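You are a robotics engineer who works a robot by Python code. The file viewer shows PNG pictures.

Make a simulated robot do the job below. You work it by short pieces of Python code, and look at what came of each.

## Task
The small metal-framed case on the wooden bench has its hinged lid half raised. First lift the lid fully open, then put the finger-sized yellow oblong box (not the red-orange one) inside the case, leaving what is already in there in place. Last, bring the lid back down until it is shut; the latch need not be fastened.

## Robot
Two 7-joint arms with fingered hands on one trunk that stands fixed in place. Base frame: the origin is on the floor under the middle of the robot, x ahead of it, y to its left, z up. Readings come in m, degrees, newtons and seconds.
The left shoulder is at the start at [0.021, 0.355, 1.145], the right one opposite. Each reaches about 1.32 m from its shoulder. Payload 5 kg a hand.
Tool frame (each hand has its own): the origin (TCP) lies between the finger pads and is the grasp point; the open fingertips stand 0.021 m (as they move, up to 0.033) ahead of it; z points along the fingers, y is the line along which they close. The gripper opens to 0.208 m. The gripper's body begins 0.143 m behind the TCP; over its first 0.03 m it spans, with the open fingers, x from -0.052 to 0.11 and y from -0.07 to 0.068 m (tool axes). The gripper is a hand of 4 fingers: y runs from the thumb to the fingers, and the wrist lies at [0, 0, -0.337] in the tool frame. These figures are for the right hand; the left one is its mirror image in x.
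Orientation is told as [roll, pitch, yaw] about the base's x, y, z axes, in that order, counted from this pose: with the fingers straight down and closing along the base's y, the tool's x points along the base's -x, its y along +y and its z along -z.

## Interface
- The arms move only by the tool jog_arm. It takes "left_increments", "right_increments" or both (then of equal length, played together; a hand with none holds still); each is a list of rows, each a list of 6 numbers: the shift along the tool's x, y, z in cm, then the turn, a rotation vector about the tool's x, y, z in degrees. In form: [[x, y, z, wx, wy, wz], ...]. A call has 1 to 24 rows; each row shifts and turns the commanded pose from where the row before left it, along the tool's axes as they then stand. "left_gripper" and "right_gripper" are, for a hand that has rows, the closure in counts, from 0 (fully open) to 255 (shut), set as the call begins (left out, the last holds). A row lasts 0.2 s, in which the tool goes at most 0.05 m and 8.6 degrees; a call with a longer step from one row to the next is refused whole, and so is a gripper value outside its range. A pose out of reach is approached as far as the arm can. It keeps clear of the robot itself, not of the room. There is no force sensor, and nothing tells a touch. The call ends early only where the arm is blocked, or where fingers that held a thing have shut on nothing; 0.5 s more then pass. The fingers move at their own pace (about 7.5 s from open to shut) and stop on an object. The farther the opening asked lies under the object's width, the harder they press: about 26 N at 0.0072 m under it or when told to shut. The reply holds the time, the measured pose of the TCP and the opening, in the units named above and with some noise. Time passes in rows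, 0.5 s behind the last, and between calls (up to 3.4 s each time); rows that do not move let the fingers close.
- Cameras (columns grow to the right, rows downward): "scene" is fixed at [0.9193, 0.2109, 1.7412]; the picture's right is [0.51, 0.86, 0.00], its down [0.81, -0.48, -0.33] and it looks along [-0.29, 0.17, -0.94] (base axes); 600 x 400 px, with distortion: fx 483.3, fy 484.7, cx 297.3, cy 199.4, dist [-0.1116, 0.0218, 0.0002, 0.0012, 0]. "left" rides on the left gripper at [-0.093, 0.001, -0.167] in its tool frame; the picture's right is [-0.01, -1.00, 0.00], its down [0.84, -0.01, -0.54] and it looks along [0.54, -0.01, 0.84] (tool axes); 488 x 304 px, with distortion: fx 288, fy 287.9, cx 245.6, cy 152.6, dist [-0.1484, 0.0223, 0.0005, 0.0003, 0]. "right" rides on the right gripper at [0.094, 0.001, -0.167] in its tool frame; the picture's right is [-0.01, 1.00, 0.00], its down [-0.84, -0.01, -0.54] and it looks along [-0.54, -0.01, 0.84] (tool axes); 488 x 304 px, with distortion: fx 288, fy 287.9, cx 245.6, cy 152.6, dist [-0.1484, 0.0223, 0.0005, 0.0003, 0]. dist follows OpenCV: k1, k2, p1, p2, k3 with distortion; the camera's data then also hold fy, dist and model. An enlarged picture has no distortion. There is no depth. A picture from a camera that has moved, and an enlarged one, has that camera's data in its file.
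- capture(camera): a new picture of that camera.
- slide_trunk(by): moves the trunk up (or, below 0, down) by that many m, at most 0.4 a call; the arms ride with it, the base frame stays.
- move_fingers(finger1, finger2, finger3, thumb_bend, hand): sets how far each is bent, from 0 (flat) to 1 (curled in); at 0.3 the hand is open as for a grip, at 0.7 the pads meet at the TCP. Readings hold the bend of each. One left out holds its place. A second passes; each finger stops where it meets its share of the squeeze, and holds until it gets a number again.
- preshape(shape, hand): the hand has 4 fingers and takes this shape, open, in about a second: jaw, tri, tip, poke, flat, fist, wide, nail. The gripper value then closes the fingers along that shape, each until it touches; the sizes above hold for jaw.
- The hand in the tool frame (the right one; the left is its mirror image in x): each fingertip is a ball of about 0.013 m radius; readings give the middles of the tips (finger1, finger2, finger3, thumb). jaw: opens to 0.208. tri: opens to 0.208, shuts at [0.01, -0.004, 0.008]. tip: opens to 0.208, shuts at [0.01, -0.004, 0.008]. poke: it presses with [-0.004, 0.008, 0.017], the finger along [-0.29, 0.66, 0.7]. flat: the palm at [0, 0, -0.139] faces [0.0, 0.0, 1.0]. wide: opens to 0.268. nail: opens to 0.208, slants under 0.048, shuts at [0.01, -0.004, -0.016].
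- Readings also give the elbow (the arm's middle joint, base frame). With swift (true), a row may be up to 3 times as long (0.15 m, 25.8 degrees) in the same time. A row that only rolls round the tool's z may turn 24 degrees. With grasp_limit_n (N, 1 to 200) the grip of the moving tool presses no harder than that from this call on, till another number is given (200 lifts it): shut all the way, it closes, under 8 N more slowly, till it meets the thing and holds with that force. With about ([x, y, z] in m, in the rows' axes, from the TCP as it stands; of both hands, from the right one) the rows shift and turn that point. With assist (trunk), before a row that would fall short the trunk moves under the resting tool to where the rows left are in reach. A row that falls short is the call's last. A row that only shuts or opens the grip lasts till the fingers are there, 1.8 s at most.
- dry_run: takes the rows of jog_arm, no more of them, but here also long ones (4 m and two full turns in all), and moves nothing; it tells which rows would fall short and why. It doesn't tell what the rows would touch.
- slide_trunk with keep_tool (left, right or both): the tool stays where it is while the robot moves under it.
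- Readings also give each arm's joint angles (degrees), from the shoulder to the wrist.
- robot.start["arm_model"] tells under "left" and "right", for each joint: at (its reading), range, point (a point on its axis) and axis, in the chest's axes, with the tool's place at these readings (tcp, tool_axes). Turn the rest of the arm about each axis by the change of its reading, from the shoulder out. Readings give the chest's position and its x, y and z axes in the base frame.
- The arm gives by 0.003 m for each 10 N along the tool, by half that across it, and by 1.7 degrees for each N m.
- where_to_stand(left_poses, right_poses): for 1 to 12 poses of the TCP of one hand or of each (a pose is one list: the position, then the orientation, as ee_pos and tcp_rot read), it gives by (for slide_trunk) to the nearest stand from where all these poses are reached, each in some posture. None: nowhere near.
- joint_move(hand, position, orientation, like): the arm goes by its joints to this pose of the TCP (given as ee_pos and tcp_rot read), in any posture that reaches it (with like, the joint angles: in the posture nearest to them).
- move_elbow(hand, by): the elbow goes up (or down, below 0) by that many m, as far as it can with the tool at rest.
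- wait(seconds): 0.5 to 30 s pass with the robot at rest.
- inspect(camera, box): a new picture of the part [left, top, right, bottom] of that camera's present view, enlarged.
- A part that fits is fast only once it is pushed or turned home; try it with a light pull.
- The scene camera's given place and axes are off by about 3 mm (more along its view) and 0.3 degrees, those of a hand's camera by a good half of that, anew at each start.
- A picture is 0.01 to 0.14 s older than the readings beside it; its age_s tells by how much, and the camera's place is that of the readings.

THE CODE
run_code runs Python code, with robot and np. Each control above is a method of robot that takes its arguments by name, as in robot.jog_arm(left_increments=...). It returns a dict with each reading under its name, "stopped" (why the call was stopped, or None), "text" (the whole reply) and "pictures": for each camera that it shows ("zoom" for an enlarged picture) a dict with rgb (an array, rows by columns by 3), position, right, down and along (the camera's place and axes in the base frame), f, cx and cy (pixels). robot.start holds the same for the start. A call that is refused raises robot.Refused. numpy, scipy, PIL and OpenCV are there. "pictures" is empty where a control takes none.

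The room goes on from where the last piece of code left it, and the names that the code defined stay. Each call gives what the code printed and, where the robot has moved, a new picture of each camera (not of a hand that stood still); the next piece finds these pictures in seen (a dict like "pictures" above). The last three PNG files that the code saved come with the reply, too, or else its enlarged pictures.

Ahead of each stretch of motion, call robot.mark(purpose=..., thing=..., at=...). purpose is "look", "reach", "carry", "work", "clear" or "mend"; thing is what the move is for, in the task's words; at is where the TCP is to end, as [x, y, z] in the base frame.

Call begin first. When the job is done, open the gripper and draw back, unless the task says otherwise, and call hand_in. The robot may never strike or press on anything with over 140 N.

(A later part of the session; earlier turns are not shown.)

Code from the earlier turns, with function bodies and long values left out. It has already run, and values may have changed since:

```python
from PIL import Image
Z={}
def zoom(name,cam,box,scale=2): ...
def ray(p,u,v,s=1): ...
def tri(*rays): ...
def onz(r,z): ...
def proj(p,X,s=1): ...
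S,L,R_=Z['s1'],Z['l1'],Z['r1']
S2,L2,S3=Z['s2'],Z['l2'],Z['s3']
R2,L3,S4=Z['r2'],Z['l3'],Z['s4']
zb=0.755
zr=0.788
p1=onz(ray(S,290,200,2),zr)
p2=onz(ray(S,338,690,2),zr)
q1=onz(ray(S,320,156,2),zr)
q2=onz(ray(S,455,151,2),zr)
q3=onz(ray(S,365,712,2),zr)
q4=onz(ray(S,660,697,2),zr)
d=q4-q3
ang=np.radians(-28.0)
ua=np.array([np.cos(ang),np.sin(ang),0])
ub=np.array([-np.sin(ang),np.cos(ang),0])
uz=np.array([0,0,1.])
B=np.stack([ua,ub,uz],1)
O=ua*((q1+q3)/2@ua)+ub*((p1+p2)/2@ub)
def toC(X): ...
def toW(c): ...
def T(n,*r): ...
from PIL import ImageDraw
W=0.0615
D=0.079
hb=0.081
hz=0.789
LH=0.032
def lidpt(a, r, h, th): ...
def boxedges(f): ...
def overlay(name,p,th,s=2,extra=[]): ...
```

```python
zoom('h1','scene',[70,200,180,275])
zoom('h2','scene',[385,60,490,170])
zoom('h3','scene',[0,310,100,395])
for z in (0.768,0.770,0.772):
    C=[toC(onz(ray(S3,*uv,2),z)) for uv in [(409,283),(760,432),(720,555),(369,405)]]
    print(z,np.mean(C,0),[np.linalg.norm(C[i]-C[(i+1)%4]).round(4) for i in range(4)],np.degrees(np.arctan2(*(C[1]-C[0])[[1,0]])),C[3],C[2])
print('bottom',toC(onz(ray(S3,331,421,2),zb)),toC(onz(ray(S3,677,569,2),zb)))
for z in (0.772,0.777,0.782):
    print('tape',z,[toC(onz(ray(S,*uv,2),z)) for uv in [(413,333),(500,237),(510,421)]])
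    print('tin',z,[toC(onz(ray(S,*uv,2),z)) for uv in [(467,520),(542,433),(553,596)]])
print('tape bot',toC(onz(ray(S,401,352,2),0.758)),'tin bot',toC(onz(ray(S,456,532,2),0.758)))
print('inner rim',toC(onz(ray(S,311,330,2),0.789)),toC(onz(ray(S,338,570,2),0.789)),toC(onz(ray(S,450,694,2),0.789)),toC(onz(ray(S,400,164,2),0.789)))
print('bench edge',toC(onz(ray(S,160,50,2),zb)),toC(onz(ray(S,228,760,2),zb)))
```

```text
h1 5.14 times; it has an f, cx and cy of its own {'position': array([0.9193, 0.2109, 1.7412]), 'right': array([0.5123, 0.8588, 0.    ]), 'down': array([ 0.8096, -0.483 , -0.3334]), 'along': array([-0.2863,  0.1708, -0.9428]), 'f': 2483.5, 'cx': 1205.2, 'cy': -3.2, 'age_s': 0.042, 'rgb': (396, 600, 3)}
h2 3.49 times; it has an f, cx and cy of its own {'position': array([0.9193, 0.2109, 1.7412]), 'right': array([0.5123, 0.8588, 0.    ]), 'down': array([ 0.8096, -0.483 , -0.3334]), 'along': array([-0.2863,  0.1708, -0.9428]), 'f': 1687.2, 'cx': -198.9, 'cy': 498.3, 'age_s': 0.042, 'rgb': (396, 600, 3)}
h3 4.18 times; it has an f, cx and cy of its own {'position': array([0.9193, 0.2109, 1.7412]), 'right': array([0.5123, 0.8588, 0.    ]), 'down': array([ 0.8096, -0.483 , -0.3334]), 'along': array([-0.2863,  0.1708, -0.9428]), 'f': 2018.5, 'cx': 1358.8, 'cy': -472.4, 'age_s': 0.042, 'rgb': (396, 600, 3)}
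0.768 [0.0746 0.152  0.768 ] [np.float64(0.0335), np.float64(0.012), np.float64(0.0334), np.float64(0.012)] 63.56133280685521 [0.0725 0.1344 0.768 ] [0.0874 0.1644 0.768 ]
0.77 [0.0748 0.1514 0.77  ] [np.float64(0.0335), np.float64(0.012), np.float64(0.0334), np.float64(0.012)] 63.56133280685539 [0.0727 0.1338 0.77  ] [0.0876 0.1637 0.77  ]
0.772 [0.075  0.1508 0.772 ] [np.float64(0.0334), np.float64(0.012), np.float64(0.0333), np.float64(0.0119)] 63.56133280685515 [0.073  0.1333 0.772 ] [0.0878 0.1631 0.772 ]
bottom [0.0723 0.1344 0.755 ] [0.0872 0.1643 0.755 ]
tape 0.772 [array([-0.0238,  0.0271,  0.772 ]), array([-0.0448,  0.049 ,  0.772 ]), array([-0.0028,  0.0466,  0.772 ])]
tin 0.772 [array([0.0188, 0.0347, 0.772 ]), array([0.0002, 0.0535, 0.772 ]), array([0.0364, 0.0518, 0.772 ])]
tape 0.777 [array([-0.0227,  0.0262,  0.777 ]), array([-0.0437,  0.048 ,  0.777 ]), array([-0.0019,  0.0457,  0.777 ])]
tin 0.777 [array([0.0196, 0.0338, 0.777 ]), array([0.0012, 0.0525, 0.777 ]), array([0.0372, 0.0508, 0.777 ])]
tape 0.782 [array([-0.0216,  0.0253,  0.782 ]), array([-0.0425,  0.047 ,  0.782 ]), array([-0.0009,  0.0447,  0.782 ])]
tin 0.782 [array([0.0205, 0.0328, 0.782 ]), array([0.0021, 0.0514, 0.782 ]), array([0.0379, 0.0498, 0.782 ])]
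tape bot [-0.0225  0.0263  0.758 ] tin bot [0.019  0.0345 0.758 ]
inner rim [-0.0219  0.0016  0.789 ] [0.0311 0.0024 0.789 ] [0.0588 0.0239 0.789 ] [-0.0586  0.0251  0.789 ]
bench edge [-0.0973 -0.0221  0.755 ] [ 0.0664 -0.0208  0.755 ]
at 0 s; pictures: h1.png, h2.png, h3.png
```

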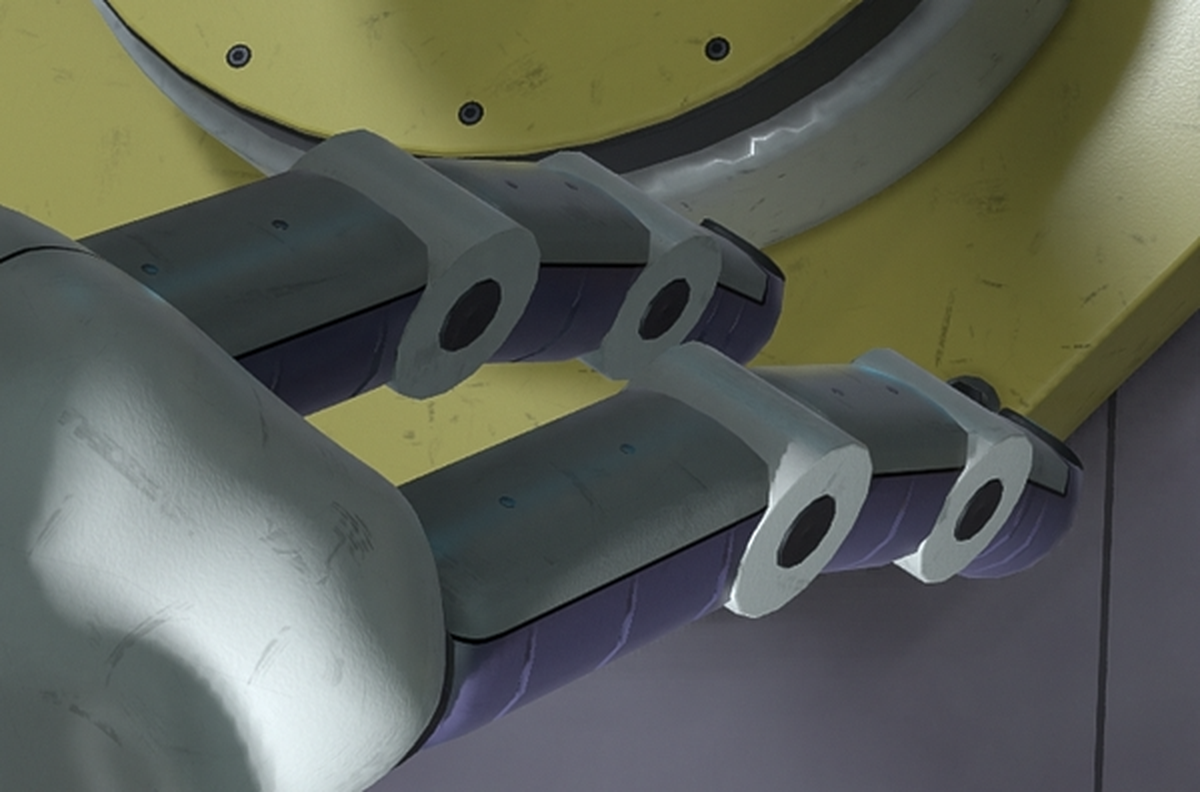

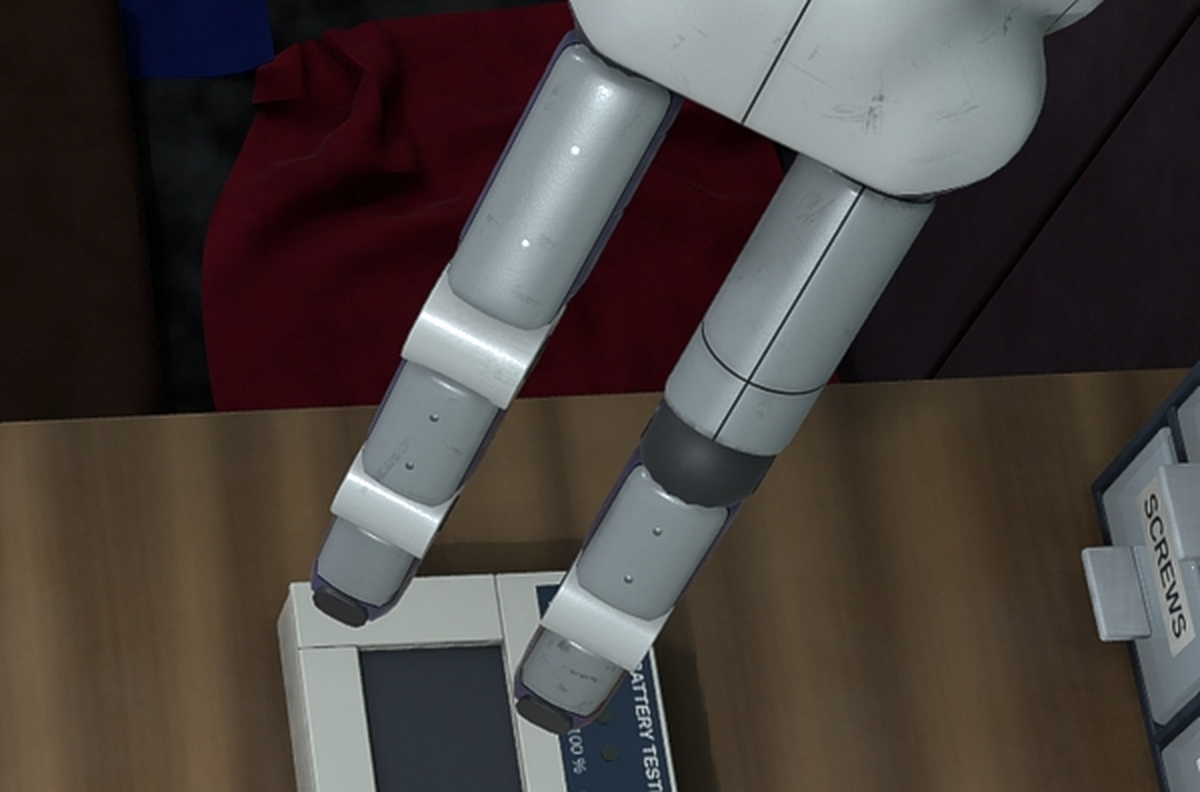

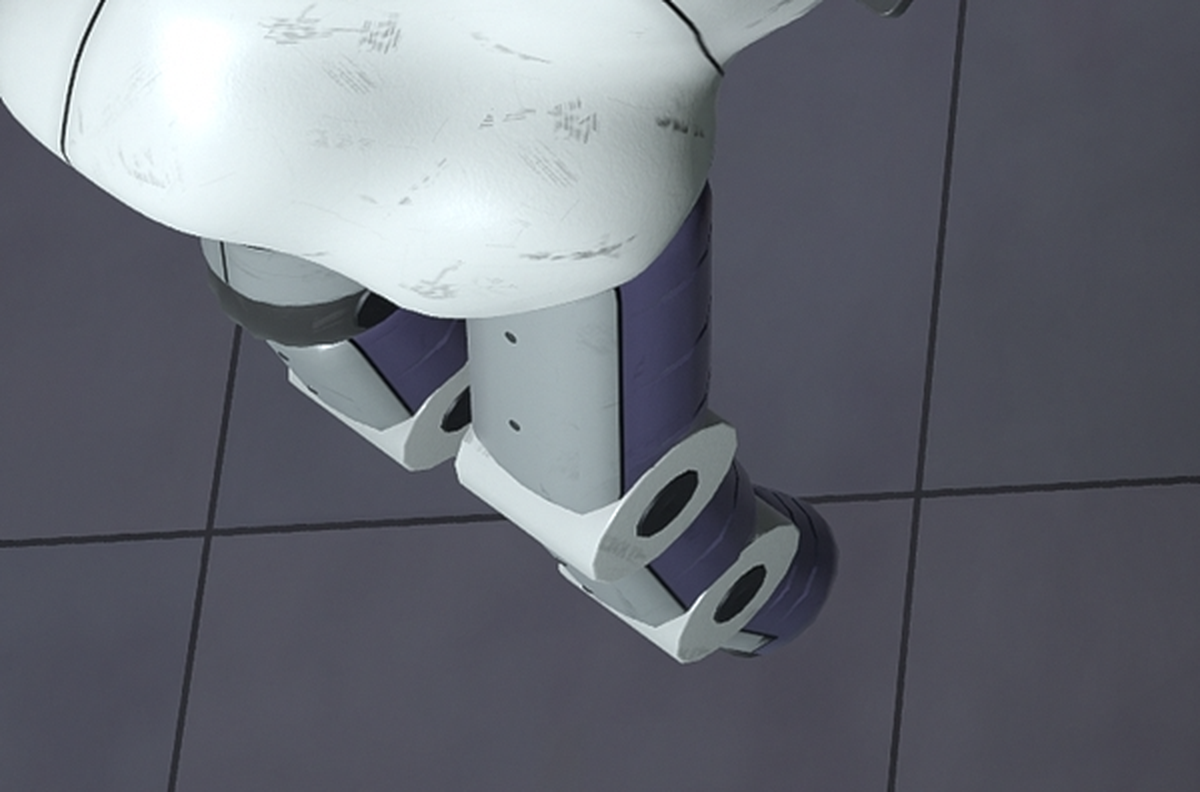

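```python
from scipy.spatial.transform import Rotation as Rot, Slerp
from scipy.interpolate import PchipInterpolator, CubicSpline
R0=np.diag([-1.,1,-1])
def Rof(rpy): return Rot.from_euler('xyz',rpy,degrees=True).as_matrix()@R0
def rpyof(R): return Rot.from_matrix(R@R0).as_euler('xyz',degrees=True)
def rot(ax,deg): return Rot.from_rotvec(np.array(ax)/np.linalg.norm(ax)*np.radians(deg)).as_matrix()
def Rcase(tilt,yaw=62.): return rot(ua,tilt)@Rof([0,0,yaw])   # tilt>0: wrist leans to the case front
print(Rcase(40)[:,2]@B, Rcase(40)[:,0]@B)
pin=np.array([-0.01,-0.004,0.008])
def tcp_for(c,R,off=None): return toW(c)-R@(pin if off is None else off)
poses=[]
for c,R in [(lidpt(0,0.076,-0.013,40),Rcase(40)),(lidpt(0,0.076,-0.013,110),Rcase(10)),([0.0746,0.152,0.769],Rof([0,0,35.6])),([0.0746,0.152,0.92],Rof([0,0,35.6])),([0.0,0.02,0.785],Rof([0,0,85])),(lidpt(0,0.07,0.052,110),Rcase(0))]:
    poses.append(list(tcp_for(c,R))+list(rpyof(R)))
print(robot.where_to_stand(left_poses=[[float(x) for x in p] for p in poses])['text'])
robot.mark(purpose='reach',thing='hinged lid of the case',at=[float(x) for x in poses[0][:3]])
st=robot.preshape(shape='tip',hand='left')
print(st['text'])
```

```text
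[ 0.      0.6428 -0.766 ] [-0.     -0.766  -0.6428]
by: None
time: 0.9
left_ee_pos: [0.6503, 0.7049, 0.9622]
left_tcp_rot: [0.0, 0.0, 27.6]
left_width: 0.2077
left_shape: tip
left_bend: [0.3, 0.3, 0.3, 0.3]
left_fingertips: [[-0.0287, 0.1167, 0.0077], [0.0293, 0.1173, 0.008], [0.028, -0.1179, 0.0078], [-0.0288, -0.1171, 0.0075]]
left_joint angles: [-28.3, 123.9, 19.2, 91.8, -60.2, 76.9, -50.0]
left_elbow: [0.1928, 0.7725, 1.3896]
right_ee_pos: [0.6744, 0.0009, 0.9976]
right_tcp_rot: [0.0, 0.1, 27.5]
right_width: 0.2076
right_shape: jaw
right_bend: [0.3, 0.3, 0.3, 0.3]
right_fingertips: [[0.0296, 0.1155, 0.0089], [-0.0294, 0.1165, 0.0088], [-0.0287, -0.1159, 0.0089], [0.0293, -0.1175, 0.008]]
right_joint angles: [110.5, 13.3, -95.7, 86.0, -70.2, 90.6, 134.3]
right_elbow: [0.4945, -0.4358, 1.3159]
trunk travel left (down, up): [-0.523, 0.098]
chest position: [0.0012, 0.0002, 1.146]
chest axes: [[1.0, 0.0, -0.003], [0.0, 1.0, 0.0], [0.003, 0.0, 1.0]]
at 1 s; pictures: scene
```

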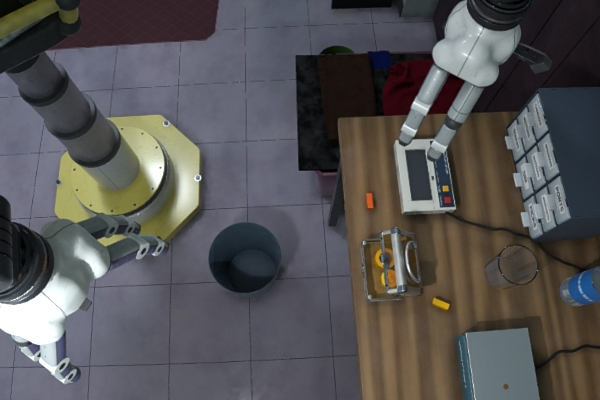

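```python
def wts(p,R,hand='left'):
    return robot.where_to_stand(**{hand+'_poses':[[float(x) for x in list(p)+list(rpyof(R))]]})['text']
for p in poses: print(np.array(p),robot.where_to_stand(left_poses=[[float(x) for x in p]])['text'])
ul=np.array([np.cos(np.radians(35.6)),np.sin(np.radians(35.6)),0]); un=np.cross(uz,ul)
for t in (0,3,6,10,15,20):
    R=rot(un,-t)@Rof([0,0,35.6])
    print(t,R[:,2],wts(tcp_for([0.0746,0.152,0.769],R),R),wts(tcp_for([0.0746,0.152,0.9],R),R))
```

```text
[  0.8222   0.4259   0.8276   0.     -40.      62.    ] by: 0.0
[  0.8607   0.4982   0.871    0.     -10.      62.    ] by: 0.0
[ 0.9518  0.5192  0.777   0.      0.     35.6   ] by: None
[ 0.9518  0.5192  0.928   0.      0.     35.6   ] by: None
[ 0.8295  0.4306  0.793   0.      0.     85.    ] by: 0.0
[ 0.889   0.5514  0.845   0.      0.     62.    ] by: 0.0
0 [ 0.  0. -1.] by: None by: None
3 [ 0.0426  0.0305 -0.9986] by: 0.0 by: None
6 [ 0.085   0.0608 -0.9945] by: 0.0 by: 0.0
10 [ 0.1412  0.1011 -0.9848] by: 0.0 by: 0.0
15 [ 0.2104  0.1507 -0.9659] by: 0.0 by: 0.0
20 [ 0.2781  0.1991 -0.9397] by: 0.0 by: 0.0
at 1 s; pictures: scene
```

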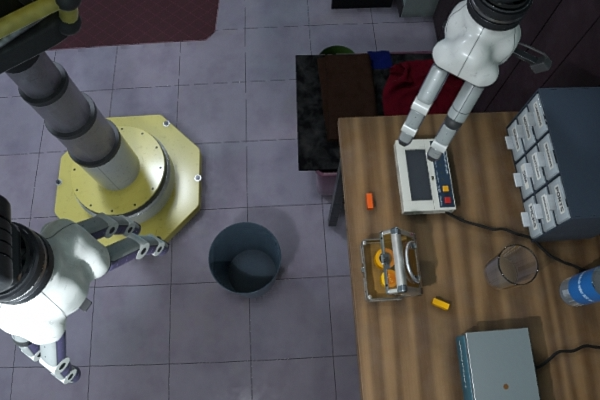

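```python
print('plate bottom corner',toC(onz(ray(S4,507,484,2),0.76)))
T('plate top corner',ray(S4,551,466,2),ray(R_,366,556,2))
print('plate top back',toC(onz(ray(S4,829,451,2),0.81)))
print('glass base',toC(onz(ray(S4,702,208,2),zb)),toC(onz(ray(S4,628,205,2),zb)))
for z in (0.84,0.86,0.88): print('glass top',toC(onz(ray(S4,781,173,2),z)),toC(onz(ray(S4,690,165,2),z)))
print('red box',toC([0.703,0.518,0.76]))
def meas(st,h='left'): return np.array(st[h+'_ee_pos']),Rof(st[h+'_tcp_rot'])
def rows_from(start,poses):
    p,R=start;rows=[]
    for q,Q in poses:
        rows.append([float(x) for x in list(R.T@(q-p)*100)+list(np.degrees(Rot.from_matrix(R.T@Q).as_rotvec()))]);p,R=q,Q
    return rows
def path(wps,n,ease=(1,1)):
    P=np.array([w[0] for w in wps]);Rr=wps[0][1]
    V=np.array([Rot.from_matrix(w[1]@Rr.T).as_rotvec() for w in wps])
    d=np.sqrt(np.sum(np.diff(P,axis=0)**2,1)+0.01*np.sum(np.diff(V,axis=0)**2,1));s=np.r_[0,np.cumsum(d)];s/=s[-1]
    fp=PchipInterpolator(s,toC(P));fv=PchipInterpolator(s,V)
    t=np.linspace(0,1,2001);v=np.ones_like(t)
    if ease[0]: v*=np.sin(np.clip(t/0.25,0,1)*np.pi/2)
    if ease[1]: v*=np.sin(np.clip((1-t)/0.35,0,1)*np.pi/2)
    c=np.cumsum(v);c=(c-c[0])/(c[-1]-c[0]);u=np.interp(np.arange(1,n+1)/n,t,c)
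    return [(toW(fp(x)),Rot.from_rotvec(fv(x)).as_matrix()@Rr) for x in u]
cmd=meas(st)
for yaw in (35.6,):
  for t in (0,2,4):
    R=rot(un,-t)@Rof([0,0,yaw])
    r=robot.dry_run(left_increments=rows_from(cmd,[(tcp_for([0.0746,0.152,0.89],R),R),(tcp_for([0.0746,0.152,0.769],R),R)]))
    print(yaw,t,r['text'])
```

```text
plate bottom corner [0.1415 0.1754 0.76  ]
plate top corner [0.1367 0.1774 0.8171] [0.0006, 0.0006]
plate top back [0.1366 0.303  0.81  ]
glass base [0.018  0.2921 0.755 ] [0.0148 0.2565 0.755 ]
glass top [0.0184 0.2928 0.84  ] [0.0128 0.253  0.84  ]
glass top [0.022  0.2831 0.86  ] [0.0166 0.2442 0.86  ]
glass top [0.0257 0.2735 0.88  ] [0.0204 0.2354 0.88  ]
red box [-0.1525  0.027   0.76  ]
35.6 0 left hand would fall short: row 1, 2 (row 1: joint 1, 2 at its end (1 is at the shoulder); short by 0.058 m and 1.0 degrees; another posture of the arm reaches the last pose; with assist the robot looks for a place from which the rows are in reach)
left fingertips at the last pose, as now bent (base frame): [[0.908, 0.63, 0.769], [0.861, 0.596, 0.769], [0.997, 0.406, 0.769], [1.044, 0.44, 0.769]]
35.6 2 left hand would fall short: row 1, 2 (row 1: joint 1, 2 at its end (1 is at the shoulder); short by 0.051 m and 1.0 degrees; another posture of the arm reaches the last pose; with assist the robot looks for a place from which the rows are in reach)
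left fingertips at the last pose, as now bent (base frame): [[0.908, 0.63, 0.77], [0.861, 0.596, 0.768], [0.997, 0.406, 0.768], [1.044, 0.44, 0.77]]
35.6 4 left hand would fall short: row 1, 2 (row 1: joint 1, 2 at its end (1 is at the shoulder); short by 0.044 m and 1.0 degrees; another posture of the arm reaches the last pose; with assist the robot looks for a place from which the rows are in reach)
left fingertips at the last pose, as now bent (base frame): [[0.908, 0.63, 0.77], [0.861, 0.596, 0.766], [0.997, 0.406, 0.766], [1.044, 0.44, 0.77]]
at 1 s; pictures: scene
```

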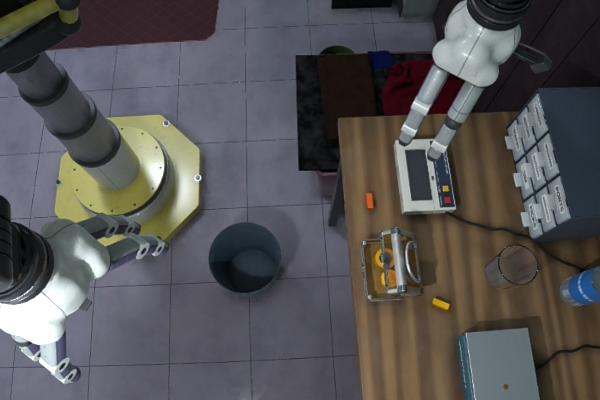

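```python
from scipy.optimize import least_squares
AM=robot.start['arm_model']['left']
chP=np.array(st['chest position']);chR=np.array(st['chest axes']).T
def fk(q,full=False):
    Rm=np.eye(3);t=np.zeros(3);pts=[]
    for i in range(7):
        p=np.array(AM['point'][i]);pts.append(Rm@p+t)
        Ri=rot(AM['axis'][i],q[i]-AM['at'][i]);t=t+Rm@(p-Ri@p);Rm=Rm@Ri
    P=chP+chR@(Rm@np.array(AM['tcp'])+t);R=chR@Rm@np.array(AM['tool_axes']).T
    return (P,R,np.array([chP+chR@x for x in pts])) if full else (P,R)
q0=np.array(st['left_joint angles']);print(fk(q0)[0],rpyof(fk(q0)[1]))
lo,hi=np.array(AM['range']).T
def ik(p,R,qi,w=1e-5):
    def f(q):
        P,Q=fk(q);return np.r_[P-p,0.3*Rot.from_matrix(Q@R.T).as_rotvec(),w*(q-qi)]
    s=least_squares(f,np.clip(qi,lo+2.1,hi-2.1),bounds=(lo+2,hi-2));return s.x,np.linalg.norm(s.fun[:6])
rng=np.random.default_rng(0)
Rp=Rof([0,0,35.6]);pp=tcp_for([0.0746,0.152,0.769],Rp)
for name,(p,R) in dict(pick=(pp,Rp),pre=(toW([-0.03,-0.04,0.93]),Rcase(30))).items():
    sols=[]
    for k in range(30):
        q,e=ik(p,R,rng.uniform(lo,hi))
        if e<1e-3: sols.append(q)
    print(name)
    for q in sorted(sols,key=lambda q:q[0]): print(q.round(0),fk(q,True)[2][3].round(2))
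```

```text
[0.6513 0.7035 0.9627] [-0.0814 -0.0216 27.601 ]
pick
[  69.    7.   11.   40.   -9. -109.  112.] [0.51 0.42 1.  ]
[  69.   15.  -13.   40. -162.  108.  -58.] [0.5  0.48 1.  ]
[  71.   19.  -26.   40. -148.  106.  -53.] [0.49 0.51 1.01]
[ 71.   0.  31.  40. 150. 106. -75.] [0.51 0.38 1.01]
[  79.   27.  -61.   40. -115.   97.  -45.] [0.48 0.56 1.07]
[ 80.  -8.  64.  40. 115.  97. -83.] [0.53 0.32 1.07]
[ 91.  -9.  98.  40. -96. -86.  95.] [0.53 0.31 1.15]
[  92.   29. -101.   40.   99.  -84.  136.] [0.48 0.57 1.15]
[  92.   29. -102.   40.  -80.   84.  -44.] [0.48 0.57 1.16]
[  94.   29. -108.   40.  -75.   82.  -44.] [0.49 0.57 1.17]
[  95.   -8.  112.   40. -109.  -81.   96.] [0.53 0.32 1.18]
[  98.   -7.  120.   40. -118.  -78.   97.] [0.53 0.33 1.2 ]
[ 104.   22. -145.   40.  -42.   72.  -51.] [0.5  0.52 1.23]
[104.  -1. 145.  40.  36.  71. -77.] [0.52 0.37 1.24]
[104.  -1. 145.  40.  36.  71. -77.] [0.52 0.37 1.24]
pre
[-64. 145.  63.  99. -97.  92.  32.] [0.42 0.62 1.32]
[-64. 145.  63.  99. -97.  92.  32.] [0.42 0.62 1.32]
[ 104.   38. -101.   99. -105.  102.   30.] [0.43 0.64 1.24]
[ 108.   37. -106.   99. -102.   99.   31.] [0.43 0.64 1.27]
[ 115.   35. -116.   99.  -97.   92.   32.] [0.42 0.62 1.32]
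[ 116.   35. -117.   99.  -96.   92.   32.] [0.42 0.62 1.32]
[ 125.   30. -130.   99.  -89.   82.   32.] [0.41 0.58 1.39]
[ 134.   21. -145.   99.  -78.   69.   31.] [0.39 0.52 1.46]
at 1 s; pictures: none, as the robot has not moved
```

```python
for name,(p,R) in dict(pre=(toW([-0.03,-0.06,0.93]),Rcase(30)),pre2=(toW([-0.12,-0.06,0.95]),Rcase(20,55))).items():
  for qi in ([105,38,-101,99,-105,102,30],[115,35,-116,99,-97,92,32],[125,30,-130,99,-89,82,32]):
    q1,e=ik(p,R,np.array(qi,float));print(name,p,q1.round(0),e)
    for s in np.linspace(0,1,9):
        P,Q,J=fk(q0+(q1-q0)*s,True)
        a=cmd[0];d=(p-a);u=np.clip((P-a)@d/(d@d),0,1)
        print('  ',round(s,2),P.round(3),toC(P).round(3)[:2],'dev',np.linalg.norm(P-a-u*d).round(3),'elbow',J[3].round(2),'wrist',J[5].round(2))
zoom('e1','scene',[280,0,600,200])
Image.fromarray(robot.start['pictures']['left']['rgb']).resize((1220,760),Image.LANCZOS).point(lambda v:int(255*(v/255)**0.6)).save('e2.png')
Image.open('e1.png').point(lambda v:int(255*(v/255)**0.6)).save('e1.png')
```

```text
pre [0.7703 0.3837 0.93  ] [ 105.   37. -101.  100. -104.  103.   32.] 6.535548560033e-08
   0.0 [0.651 0.703 0.963] [-0.285  0.166] dev 0.001 elbow [0.19 0.77 1.39] wrist [0.65 0.7  1.3 ]
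   0.12 [0.571 0.811 0.939] [-0.407  0.223] dev 0.134 elbow [0.1  0.82 1.34] wrist [0.57 0.82 1.28]
   0.25 [0.518 0.837 0.868] [-0.466  0.222] dev 0.21 elbow [0.05 0.86 1.25] wrist [0.52 0.88 1.2 ]
   0.38 [0.513 0.793 0.789] [-0.449  0.181] dev 0.238 elbow [0.05 0.87 1.15] wrist [0.52 0.87 1.12]
   0.5 [0.551 0.703 0.735] [-0.374  0.119] dev 0.248 elbow [0.11 0.85 1.08] wrist [0.58 0.79 1.06]
   0.62 [0.609 0.594 0.725] [-0.271  0.05 ] dev 0.24 elbow [0.2  0.82 1.04] wrist [0.65 0.67 1.05]
   0.75 [0.669 0.494 0.758] [-0.172 -0.01 ] dev 0.193 elbow [0.3  0.77 1.06] wrist [0.7  0.52 1.09]
   0.88 [0.723 0.422 0.826] [-0.09  -0.049] dev 0.113 elbow [0.39 0.71 1.14] wrist [0.71 0.36 1.16]
   1.0 [0.77  0.384 0.93 ] [-0.03 -0.06] dev 0.0 elbow [0.44 0.63 1.25] wrist [0.69 0.23 1.22]
pre [0.7703 0.3837 0.93  ] [ 115.   34. -115.  100.  -96.   93.   34.] 6.333820829442327e-08
   0.0 [0.651 0.703 0.963] [-0.285  0.166] dev 0.001 elbow [0.19 0.77 1.39] wrist [0.65 0.7  1.3 ]
   0.12 [0.57  0.811 0.934] [-0.407  0.223] dev 0.136 elbow [0.09 0.83 1.33] wrist [0.56 0.83 1.27]
   0.25 [0.522 0.828 0.855] [-0.458  0.215] dev 0.207 elbow [0.04 0.86 1.24] wrist [0.51 0.88 1.19]
   0.38 [0.527 0.766 0.772] [-0.424  0.163] dev 0.234 elbow [0.06 0.87 1.14] wrist [0.53 0.86 1.1 ]
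   0.5 [0.572 0.655 0.724] [-0.333  0.087] dev 0.252 elbow [0.12 0.85 1.07] wrist [0.59 0.77 1.04]
   0.62 [0.628 0.533 0.722] [-0.226  0.005] dev 0.239 elbow [0.23 0.81 1.05] wrist [0.66 0.63 1.04]
   0.75 [0.678 0.435 0.758] [-0.135 -0.058] dev 0.191 elbow [0.33 0.76 1.09] wrist [0.71 0.48 1.09]
   0.88 [0.724 0.382 0.824] [-0.07  -0.083] dev 0.115 elbow [0.4  0.69 1.19] wrist [0.71 0.34 1.16]
   1.0 [0.77  0.384 0.93 ] [-0.03 -0.06] dev 0.0 elbow [0.43 0.61 1.32] wrist [0.69 0.23 1.22]
pre [0.7703 0.3837 0.93  ] [ 125.   29. -129.  100.  -88.   82.   34.] 7.475896755906868e-08
   0.0 [0.651 0.703 0.963] [-0.285  0.166] dev 0.001 elbow [0.19 0.77 1.39] wrist [0.65 0.7  1.3 ]
   0.12 [0.57  0.81  0.927] [-0.407  0.223] dev 0.137 elbow [0.09 0.83 1.33] wrist [0.56 0.84 1.26]
   0.25 [0.529 0.813 0.838] [-0.445  0.206] dev 0.205 elbow [0.04 0.86 1.23] wrist [0.51 0.89 1.17]
   0.38 [0.545 0.728 0.753] [-0.391  0.139] dev 0.235 elbow [0.07 0.86 1.13] wrist [0.53 0.85 1.07]
   0.5 [0.595 0.594 0.711] [-0.283  0.043] dev 0.258 elbow [0.15 0.84 1.06] wrist [0.6  0.74 1.02]
   0.62 [0.645 0.457 0.718] [-0.175 -0.054] dev 0.24 elbow [0.26 0.8  1.06] wrist [0.68 0.59 1.03]
   0.75 [0.683 0.363 0.755] [-0.097 -0.119] dev 0.196 elbow [0.36 0.74 1.12] wrist [0.71 0.43 1.08]
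   0.88 [0.723 0.337 0.818] [-0.05  -0.124] dev 0.13 elbow [0.42 0.66 1.24] wrist [0.71 0.3  1.15]
   1.0 [0.77  0.384 0.93 ] [-0.03 -0.06] dev 0.0 elbow [0.41 0.58 1.39] wrist [0.69 0.23 1.22]
pre2 [0.6909 0.4259 0.95  ] [107.  49. -97. 109. -95. 102.  23.] 3.9353787632060175e-07
   0.0 [0.651 0.703 0.963] [-0.285  0.166] dev 0.001 elbow [0.19 0.77 1.39] wrist [0.65 0.7  1.3 ]
   0.12 [0.574 0.795 0.953] [-0.397  0.211] dev 0.119 elbow [0.1  0.82 1.35] wrist [0.57 0.81 1.29]
   0.25 [0.52  0.819 0.902] [-0.455  0.206] dev 0.183 elbow [0.05 0.85 1.28] wrist [0.52 0.86 1.24]
   0.38 [0.509 0.783 0.841] [-0.448  0.169] dev 0.202 elbow [0.04 0.86 1.19] wrist [0.51 0.85 1.17]
   0.5 [0.534 0.706 0.799] [-0.391  0.114] dev 0.2 elbow [0.08 0.86 1.12] wrist [0.55 0.79 1.12]
   0.62 [0.577 0.612 0.792] [-0.308  0.051] dev 0.188 elbow [0.15 0.85 1.08] wrist [0.6  0.69 1.12]
   0.75 [0.622 0.524 0.818] [-0.227 -0.006] dev 0.147 elbow [0.24 0.81 1.09] wrist [0.64 0.57 1.15]
   0.88 [0.66  0.458 0.871] [-0.163 -0.046] dev 0.084 elbow [0.32 0.77 1.15] wrist [0.66 0.44 1.21]
   1.0 [0.691 0.426 0.95 ] [-0.12 -0.06] dev 0.0 elbow [0.37 0.71 1.25] wrist [0.64 0.32 1.27]
pre2 [0.6909 0.4259 0.95  ] [ 119.   46. -113.  109.  -89.   93.   23.] 4.1005312226757616e-07
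   0.0 [0.651 0.703 0.963] [-0.285  0.166] dev 0.001 elbow [0.19 0.77 1.39] wrist [0.65 0.7  1.3 ]
   0.12 [0.572 0.798 0.95 ] [-0.399  0.213] dev 0.122 elbow [0.09 0.82 1.35] wrist [0.56 0.81 1.29]
   0.25 [0.522 0.815 0.892] [-0.451  0.204] dev 0.183 elbow [0.04 0.85 1.27] wrist [0.51 0.87 1.22]
   0.38 [0.519 0.764 0.826] [-0.43   0.158] dev 0.198 elbow [0.04 0.86 1.18] wrist [0.51 0.85 1.15]
   0.5 [0.552 0.671 0.787] [-0.358  0.091] dev 0.202 elbow [0.09 0.86 1.11] wrist [0.55 0.78 1.11]
   0.62 [0.596 0.564 0.786] [-0.269  0.018] dev 0.186 elbow [0.17 0.84 1.09] wrist [0.61 0.67 1.11]
   0.75 [0.635 0.475 0.817] [-0.193 -0.043] dev 0.144 elbow [0.26 0.81 1.12] wrist [0.65 0.54 1.15]
   0.88 [0.665 0.425 0.871] [-0.143 -0.073] dev 0.084 elbow [0.33 0.76 1.2 ] wrist [0.66 0.42 1.21]
   1.0 [0.691 0.426 0.95 ] [-0.12 -0.06] dev 0.0 elbow [0.36 0.7  1.31] wrist [0.64 0.32 1.27]
pre2 [0.6909 0.4259 0.95  ] [ 130.   42. -128.  109.  -83.   83.   23.] 4.2831968719631226e-07
   0.0 [0.651 0.703 0.963] [-0.285  0.166] dev 0.001 elbow [0.19 0.77 1.39] wrist [0.65 0.7  1.3 ]
   0.12 [0.572 0.8   0.943] [-0.401  0.214] dev 0.125 elbow [0.09 0.82 1.34] wrist [0.56 0.82 1.28]
   0.25 [0.527 0.806 0.876] [-0.443  0.199] dev 0.181 elbow [0.04 0.85 1.26] wrist [0.5  0.87 1.21]
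   0.38 [0.535 0.735 0.807] [-0.403  0.14 ] dev 0.195 elbow [0.04 0.87 1.17] wrist [0.51 0.85 1.12]
   0.5 [0.575 0.62  0.773] [-0.313  0.057] dev 0.205 elbow [0.11 0.86 1.1 ] wrist [0.57 0.76 1.08]
   0.62 [0.617 0.499 0.781] [-0.22 -0.03] dev 0.184 elbow [0.2  0.83 1.09] wrist [0.63 0.63 1.09]
   0.75 [0.645 0.412 0.815] [-0.154 -0.094] dev 0.143 elbow [0.29 0.79 1.15] wrist [0.66 0.5  1.14]
   0.88 [0.668 0.385 0.867] [-0.121 -0.107] dev 0.096 elbow [0.35 0.74 1.25] wrist [0.66 0.39 1.2 ]
   1.0 [0.691 0.426 0.95 ] [-0.12 -0.06] dev 0.0 elbow [0.34 0.67 1.39] wrist [0.64 0.32 1.27]
e1 1.77 times; it has an f, cx and cy of its own {'position': array([0.9193, 0.2109, 1.7412]), 'right': array([0.5123, 0.8588, 0.    ]), 'down': array([ 0.8096, -0.483 , -0.3334]), 'along': array([-0.2863,  0.1708, -0.9428]), 'f': 854.0, 'cx': 31.3, 'cy': 379.1, 'age_s': 0.037, 'rgb': (396, 600, 3)}
at 1 s; pictures: e2.png, e1.png
```

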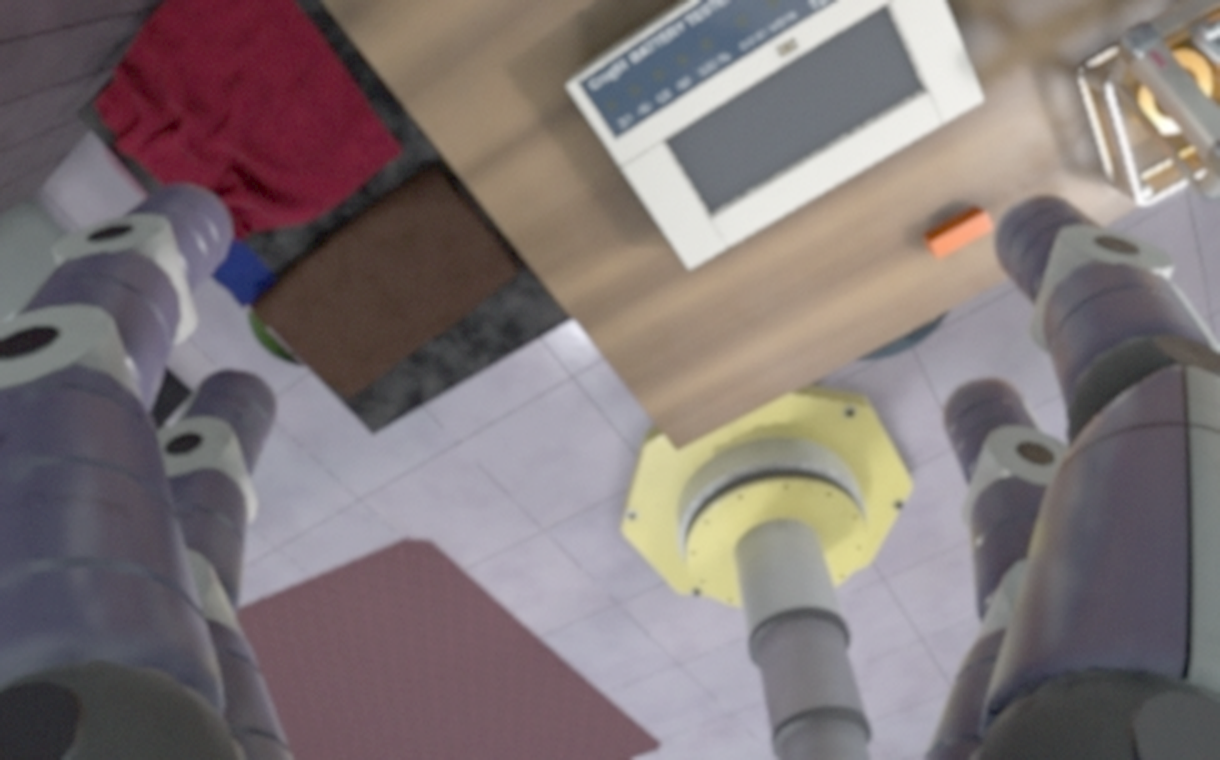

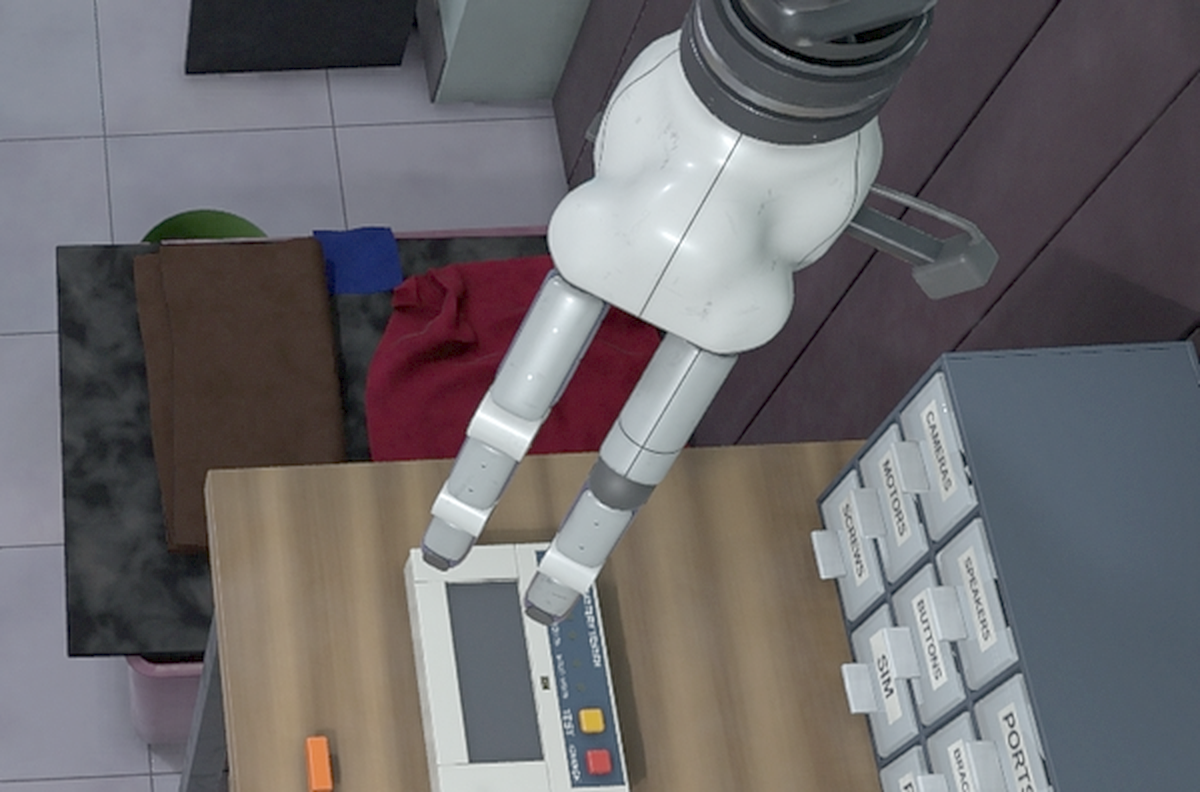

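```python
from scipy.optimize import minimize
import time
AX=np.array(AM['axis']);AX/=np.linalg.norm(AX,axis=1)[:,None];PT=np.array(AM['point'])
KK=[np.array([[0,-a[2],a[1]],[a[2],0,-a[0]],[-a[1],a[0],0]]) for a in AX]
def fkb(Q):
    n=len(Q);Rm=np.tile(np.eye(3),(n,1,1));t=np.zeros((n,3))
    for i in range(7):
        th=np.radians(Q[:,i]-AM['at'][i])[:,None,None];Ri=np.eye(3)+np.sin(th)*KK[i]+(1-np.cos(th))*(KK[i]@KK[i])
        t=t+np.einsum('nij,nj->ni',Rm,PT[i]-Ri@PT[i]);Rm=Rm@Ri
    return chP+(Rm@np.array(AM['tcp'])+t)@chR.T, chR@Rm@np.array(AM['tool_axes']).T
Rpre=Rcase(40);ppre=toW([0,-0.03,0.85])
def angd(A,Bm): return np.arccos(np.clip((np.einsum('...ij,...ij->...',A,Bm)-1)/2,-1,1))
ss=np.linspace(0,1,17)[:,None]
def cost(q1,j2):
    P,Q=fkb(q0+(q1-q0)*ss)
    Lp=np.linalg.norm(np.diff(P,axis=0),axis=1).sum()+np.linalg.norm(P[-1]-ppre)
    Lr=np.linalg.norm(np.diff(Q,axis=0),axis=(1,2)).sum()/np.sqrt(2)+angd(Q[-1],Rpre)
    dip=max(0,min(P[0,2],P[-1,2])-0.03-P[:,2].min())+max(0,0.92-P[:,2].min())
    return Lp+0.12*Lr+300*dip**2+3*dip
for j2 in (78,68,58):
    best=None
    for k in range(5):
        x0=np.array([rng.uniform(60,130),j2,rng.uniform(-100,-40),rng.uniform(100,130),-80,80,0.])
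        b=[(30,160),(20,j2),(-140,140),(20,135),(-150,150),(-108,108),(-160,160)]
        s=minimize(lambda x:cost(x*50,j2),x0/50,bounds=np.array(b)/50,method='SLSQP',options=dict(maxiter=200))
        if best is None or s.fun<best.fun: best=s
    q1=best.x*50;P,Q=fkb(q0+(q1-q0)*ss);print(j2,best.fun,q1.round(1))
    for p,R in list(zip(P,Q))[::2]: print('   ',p.round(3),toC(p).round(3)[:2],rpyof(R).round(0))
print(np.linalg.norm(cmd[0]-ppre),ppre)
```

```text
78 0.7166346135575641 [ 30.   78.   -7.4 118.8 -96.3  86.4 -21.6]
    [0.651 0.703 0.963] [-0.285  0.166] [-0. -0. 28.]
    [0.623 0.733 0.969] [-0.324  0.18 ] [-2. -2. 31.]
    [0.602 0.749 0.967] [-0.351  0.184] [-4. -4. 34.]
    [0.588 0.753 0.96 ] [-0.364  0.18 ] [-6. -6. 37.]
    [0.584 0.744 0.952] [-0.363  0.17 ] [-9. -7. 39.]
    [0.59  0.723 0.947] [-0.349  0.155] [-13.  -9.  40.]
    [0.603 0.692 0.947] [-0.322  0.134] [-16. -11.  40.]
    [0.623 0.652 0.956] [-0.286  0.107] [-20. -14.  41.]
    [0.645 0.604 0.975] [-0.244  0.075] [-25. -17.  41.]
68 0.7395742946638095 [  30.    68.    -0.1  118.1 -101.4   98.   -23.3]
    [0.651 0.703 0.963] [-0.285  0.166] [-0. -0. 28.]
    [0.618 0.736 0.968] [-0.33  0.18] [-2. -2. 31.]
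    [0.593 0.753 0.965] [-0.36   0.183] [-4. -3. 34.]
    [0.578 0.757 0.956] [-0.375  0.179] [-6. -4. 36.]
    [0.573 0.747 0.947] [-0.374  0.169] [-9. -6. 38.]
    [0.58  0.726 0.941] [-0.358  0.153] [-12.  -8.  39.]
    [0.597 0.694 0.943] [-0.329  0.132] [-16. -10.  39.]
    [0.619 0.653 0.955] [-0.29   0.107] [-20. -13.  40.]
    [0.645 0.605 0.979] [-0.244  0.076] [-24. -17.  40.]
58 0.7605694761953261 [  30.    58.     7.9  117.9 -107.2  108.   -27.3]
    [0.651 0.703 0.963] [-0.285  0.166] [-0. -0. 28.]
    [0.615 0.738 0.969] [-0.334  0.18 ] [-2. -1. 31.]
    [0.587 0.757 0.965] [-0.367  0.183] [-4. -2. 33.]
    [0.571 0.761 0.955] [-0.384  0.179] [-7. -4. 35.]
    [0.567 0.752 0.945] [-0.383  0.17 ] [-10.  -6.  36.]
    [0.575 0.731 0.94 ] [-0.365  0.155] [-13.  -8.  37.]
    [0.593 0.699 0.943] [-0.335  0.135] [-17. -10.  38.]
    [0.618 0.659 0.957] [-0.294  0.111] [-21. -14.  39.]
    [0.644 0.611 0.986] [-0.248  0.082] [-25. -17.  40.]
0.36571640803703276 [0.8109 0.3961 0.85  ]
at 1 s; pictures: none, as the robot has not moved
```

```python
cands={}
for j1,j2 in ((60,72),(75,72),(90,72),(105,72)):
    best=None
    for k in range(4):
        x0=np.array([j1+rng.uniform(0,20),j2,rng.uniform(-100,-40),rng.uniform(100,130),-80,80,0.])
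        b=[(j1,160),(20,j2),(-140,140),(20,135),(-150,150),(-100,100),(-160,160)]
        s=minimize(lambda x:cost(x*50,j2),x0/50,bounds=np.array(b)/50,method='SLSQP',options=dict(maxiter=200))
        if best is None or s.fun<best.fun: best=s
    q1=best.x*50;cands[j1]=q1;P,Q=fkb(q0+(q1-q0)*ss);print(j1,j2,best.fun,q1.round(1),fk(q1,True)[2][[3,5]].round(2).tolist())
    for p,R in list(zip(P,Q))[::2]: print('   ',p.round(3),toC(p).round(3)[:2],rpyof(R).round(0))
print('cabinet',toC(onz(ray(Z['e1'],820,500,2),zb)),[toC(onz(ray(Z['e1'],945,355,2),z)) for z in (0.88,0.92,0.96)])
print('wall',toC(onz(ray(Z['e1'],555,115,2),0)),toC(onz(ray(Z['e1'],568,185,2),0)))
T('side table',ray(Z['e1'],57,246,2),ray(robot.start['pictures']['left'],373,433,2.5))
```

```text
60 72 0.8442418634288416 [ 60.   72.  -34.2 117.9 -96.9  97.3  -9.3] [[0.19, 0.83, 1.08], [0.52, 0.58, 1.31]]
    [0.651 0.703 0.963] [-0.285  0.166] [-0. -0. 28.]
    [0.607 0.753 0.975] [-0.348  0.19 ] [-1. -2. 35.]
    [0.572 0.779 0.971] [-0.391  0.195] [-3. -3. 40.]
    [0.552 0.781 0.957] [-0.41   0.188] [-6. -3. 44.]
    [0.549 0.762 0.941] [-0.403  0.171] [-9. -3. 47.]
    [0.563 0.726 0.933] [-0.374  0.145] [-11.  -3.  47.]
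    [0.589 0.677 0.937] [-0.328  0.114] [-14.  -5.  47.]
    [0.62  0.617 0.958] [-0.273  0.076] [-17.  -8.  46.]
    [0.65  0.552 0.996] [-0.215  0.032] [-19. -13.  44.]
75 72 0.9018103497961347 [ 75.   72.  -49.  117.8 -93.7  99.3  -2.8] [[0.21, 0.83, 1.12], [0.52, 0.55, 1.33]]
    [0.651 0.703 0.963] [-0.285  0.166] [-0. -0. 28.]
    [0.6  0.76 0.98] [-0.357  0.193] [-1. -2. 36.]
    [0.559 0.787 0.975] [-0.406  0.197] [-4. -2. 43.]
    [0.537 0.787 0.958] [-0.425  0.186] [-6. -1. 48.]
    [0.535 0.762 0.941] [-0.415  0.164] [-9. -0. 51.]
    [0.552 0.719 0.933] [-0.38   0.134] [-11.  -0.  51.]
    [0.58  0.663 0.941] [-0.329  0.098] [-13.  -2.  50.]
    [0.611 0.601 0.968] [-0.272  0.057] [-15.  -6.  48.]
    [0.639 0.537 1.013] [-0.218  0.013] [-16. -12.  47.]
90 72 0.9578736654067423 [ 90.   72.  -63.8 119.7 -91.4  99.2   3. ] [[0.21, 0.83, 1.16], [0.51, 0.52, 1.35]]
    [0.651 0.703 0.963] [-0.285  0.166] [-0. -0. 28.]
    [0.594 0.766 0.983] [-0.365  0.194] [-1. -2. 38.]
    [0.548 0.793 0.976] [-0.418  0.197] [-4. -1. 46.]
    [0.525 0.787 0.957] [-0.436  0.181] [-7.  0. 51.]
    [0.526 0.755 0.938] [-0.42   0.153] [-10.   1.  53.]
    [0.546 0.704 0.933] [-0.378  0.117] [-12.   2.  54.]
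    [0.575 0.642 0.947] [-0.324  0.076] [-13.  -1.  52.]
    [0.604 0.578 0.981] [-0.268  0.034] [-14.  -5.  50.]
    [0.626 0.519 1.032] [-0.221 -0.008] [-15. -13.  48.]
105 72 1.011441316715653 [105.   72.  -78.4 122.  -88.3  98.3   9.1] [[0.2, 0.83, 1.2], [0.5, 0.5, 1.37]]
    [0.651 0.703 0.963] [-0.285  0.166] [-0. -0. 28.]
    [0.588 0.77  0.985] [-0.372  0.195] [-2. -2. 39.]
    [0.539 0.795 0.977] [-0.428  0.194] [-5. -1. 48.]
    [0.515 0.783 0.955] [-0.442  0.173] [-8.  1. 54.]
    [0.519 0.742 0.936] [-0.42   0.138] [-11.   3.  56.]
    [0.541 0.682 0.934] [-0.373  0.095] [-13.   4.  56.]
    [0.569 0.615 0.954] [-0.317  0.05 ] [-14.   1.  54.]
    [0.592 0.553 0.994] [-0.267  0.006] [-14.  -5.  52.]
    [0.607 0.505 1.048] [-0.231 -0.03 ] [-14. -14.  51.]
cabinet [-0.3189  0.3724  0.755 ] [array([-0.3458,  0.3987,  0.88  ]), array([-0.3212,  0.3735,  0.92  ]), array([-0.2967,  0.3484,  0.96  ])]
wall [-1.2528  0.5425  0.    ] [-1.1476  0.5432  0.    ]
side table [-0.9119 -0.0951  0.2437] [0.0002, 0.0002]
at 1 s; pictures: none, as the robot has not moved
```

```python
q1=cands[75];P1,Q1=fk(q1)
F=lambda v:[float(x) for x in v]
robot.mark(purpose='reach',thing='hinged lid of the case',at=F(poses[0][:3]))
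try:
    st=robot.joint_move(hand='left',position=F(P1),orientation=F(rpyof(Q1)),like=F(q1))
    print(st['text'])
except robot.Refused as e: print('refused',e)
```

```text
time: 8.7
left_ee_pos: [0.639, 0.535, 1.0132]
left_tcp_rot: [-16.3, -11.8, 46.5]
left_width: 0.2078
left_shape: tip
left_bend: [0.3, 0.3, 0.3, 0.3]
left_fingertips: [[-0.0287, 0.1167, 0.0077], [0.0293, 0.1173, 0.008], [0.028, -0.1179, 0.0078], [-0.0288, -0.1171, 0.0075]]
left_joint angles: [71.3, 71.2, -45.1, 117.9, -94.5, 100.2, -3.0]
left_elbow: [0.2098, 0.8289, 1.1132]
right_ee_pos: [0.6746, 0.0008, 0.9975]
right_tcp_rot: [0.0, 0.1, 27.5]
right_width: 0.2076
right_shape: jaw
right_bend: [0.3, 0.3, 0.3, 0.3]
right_fingertips: [[0.0296, 0.1155, 0.0089], [-0.0294, 0.1165, 0.0088], [-0.0287, -0.1159, 0.0089], [0.0293, -0.1175, 0.008]]
right_joint angles: [110.3, 13.3, -96.0, 86.2, -70.3, 90.2, 134.4]
right_elbow: [0.4938, -0.4377, 1.3198]
trunk travel left (down, up): [-0.523, 0.098]
chest position: [0.0005, 0.0008, 1.1505]
chest axes: [[1.0, 0.0, -0.0028], [0.0, 1.0, -0.0001], [0.0028, 0.0001, 1.0]]
at 9 s; pictures: scene, left
```

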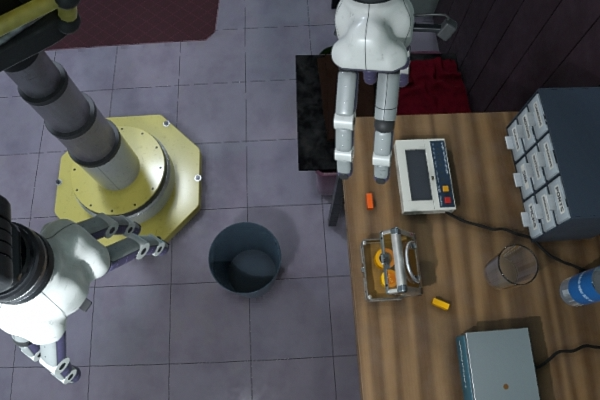

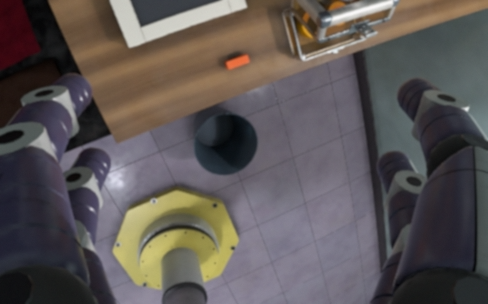

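```python
L4=zoom('l4','left',[270,0,410,75]);LH=0.036;overlay('l4',L4,47)
cmd=meas(st)
seq=[([0,-0.03,0.85],Rcase(35)),(lidpt(0,0.076,-0.013,42),Rcase(35)),(lidpt(0,0.076,-0.013,105),Rcase(15)),([0,0.09,0.92],Rcase(10)),([0.0746,0.16,0.90],Rof([0,0,35.6])),([0.0746,0.152,0.769],Rof([0,0,35.6])),([0.0746,0.16,0.90],Rof([0,0,35.6])),([0.0,0.02,0.9],Rof([0,0,85])),([0.0,0.02,0.785],Rof([0,0,85]))]
print(robot.dry_run(left_increments=rows_from(cmd,[(tcp_for(c,R),R) for c,R in seq]))['text'])
```

```text
l4 3.10 times; it has an f, cx and cy of its own {'position': array([0.6451, 0.6118, 1.1869]), 'right': array([ 0.6656, -0.692 ,  0.2794]), 'down': array([-0.7427, -0.5779,  0.3382]), 'along': array([-0.0726, -0.4327, -0.8986]), 'f': 891.6, 'cx': -76.6, 'cy': 538.0, 'age_s': 0.017, 'rgb': (308, 488, 3)}
every row is in reach
left fingertips at the last pose, as now bent (base frame): [[0.716, 0.472, 0.785], [0.711, 0.414, 0.785], [0.944, 0.394, 0.785], [0.949, 0.452, 0.785]]
at 9 s; pictures: scene, l4.png
```

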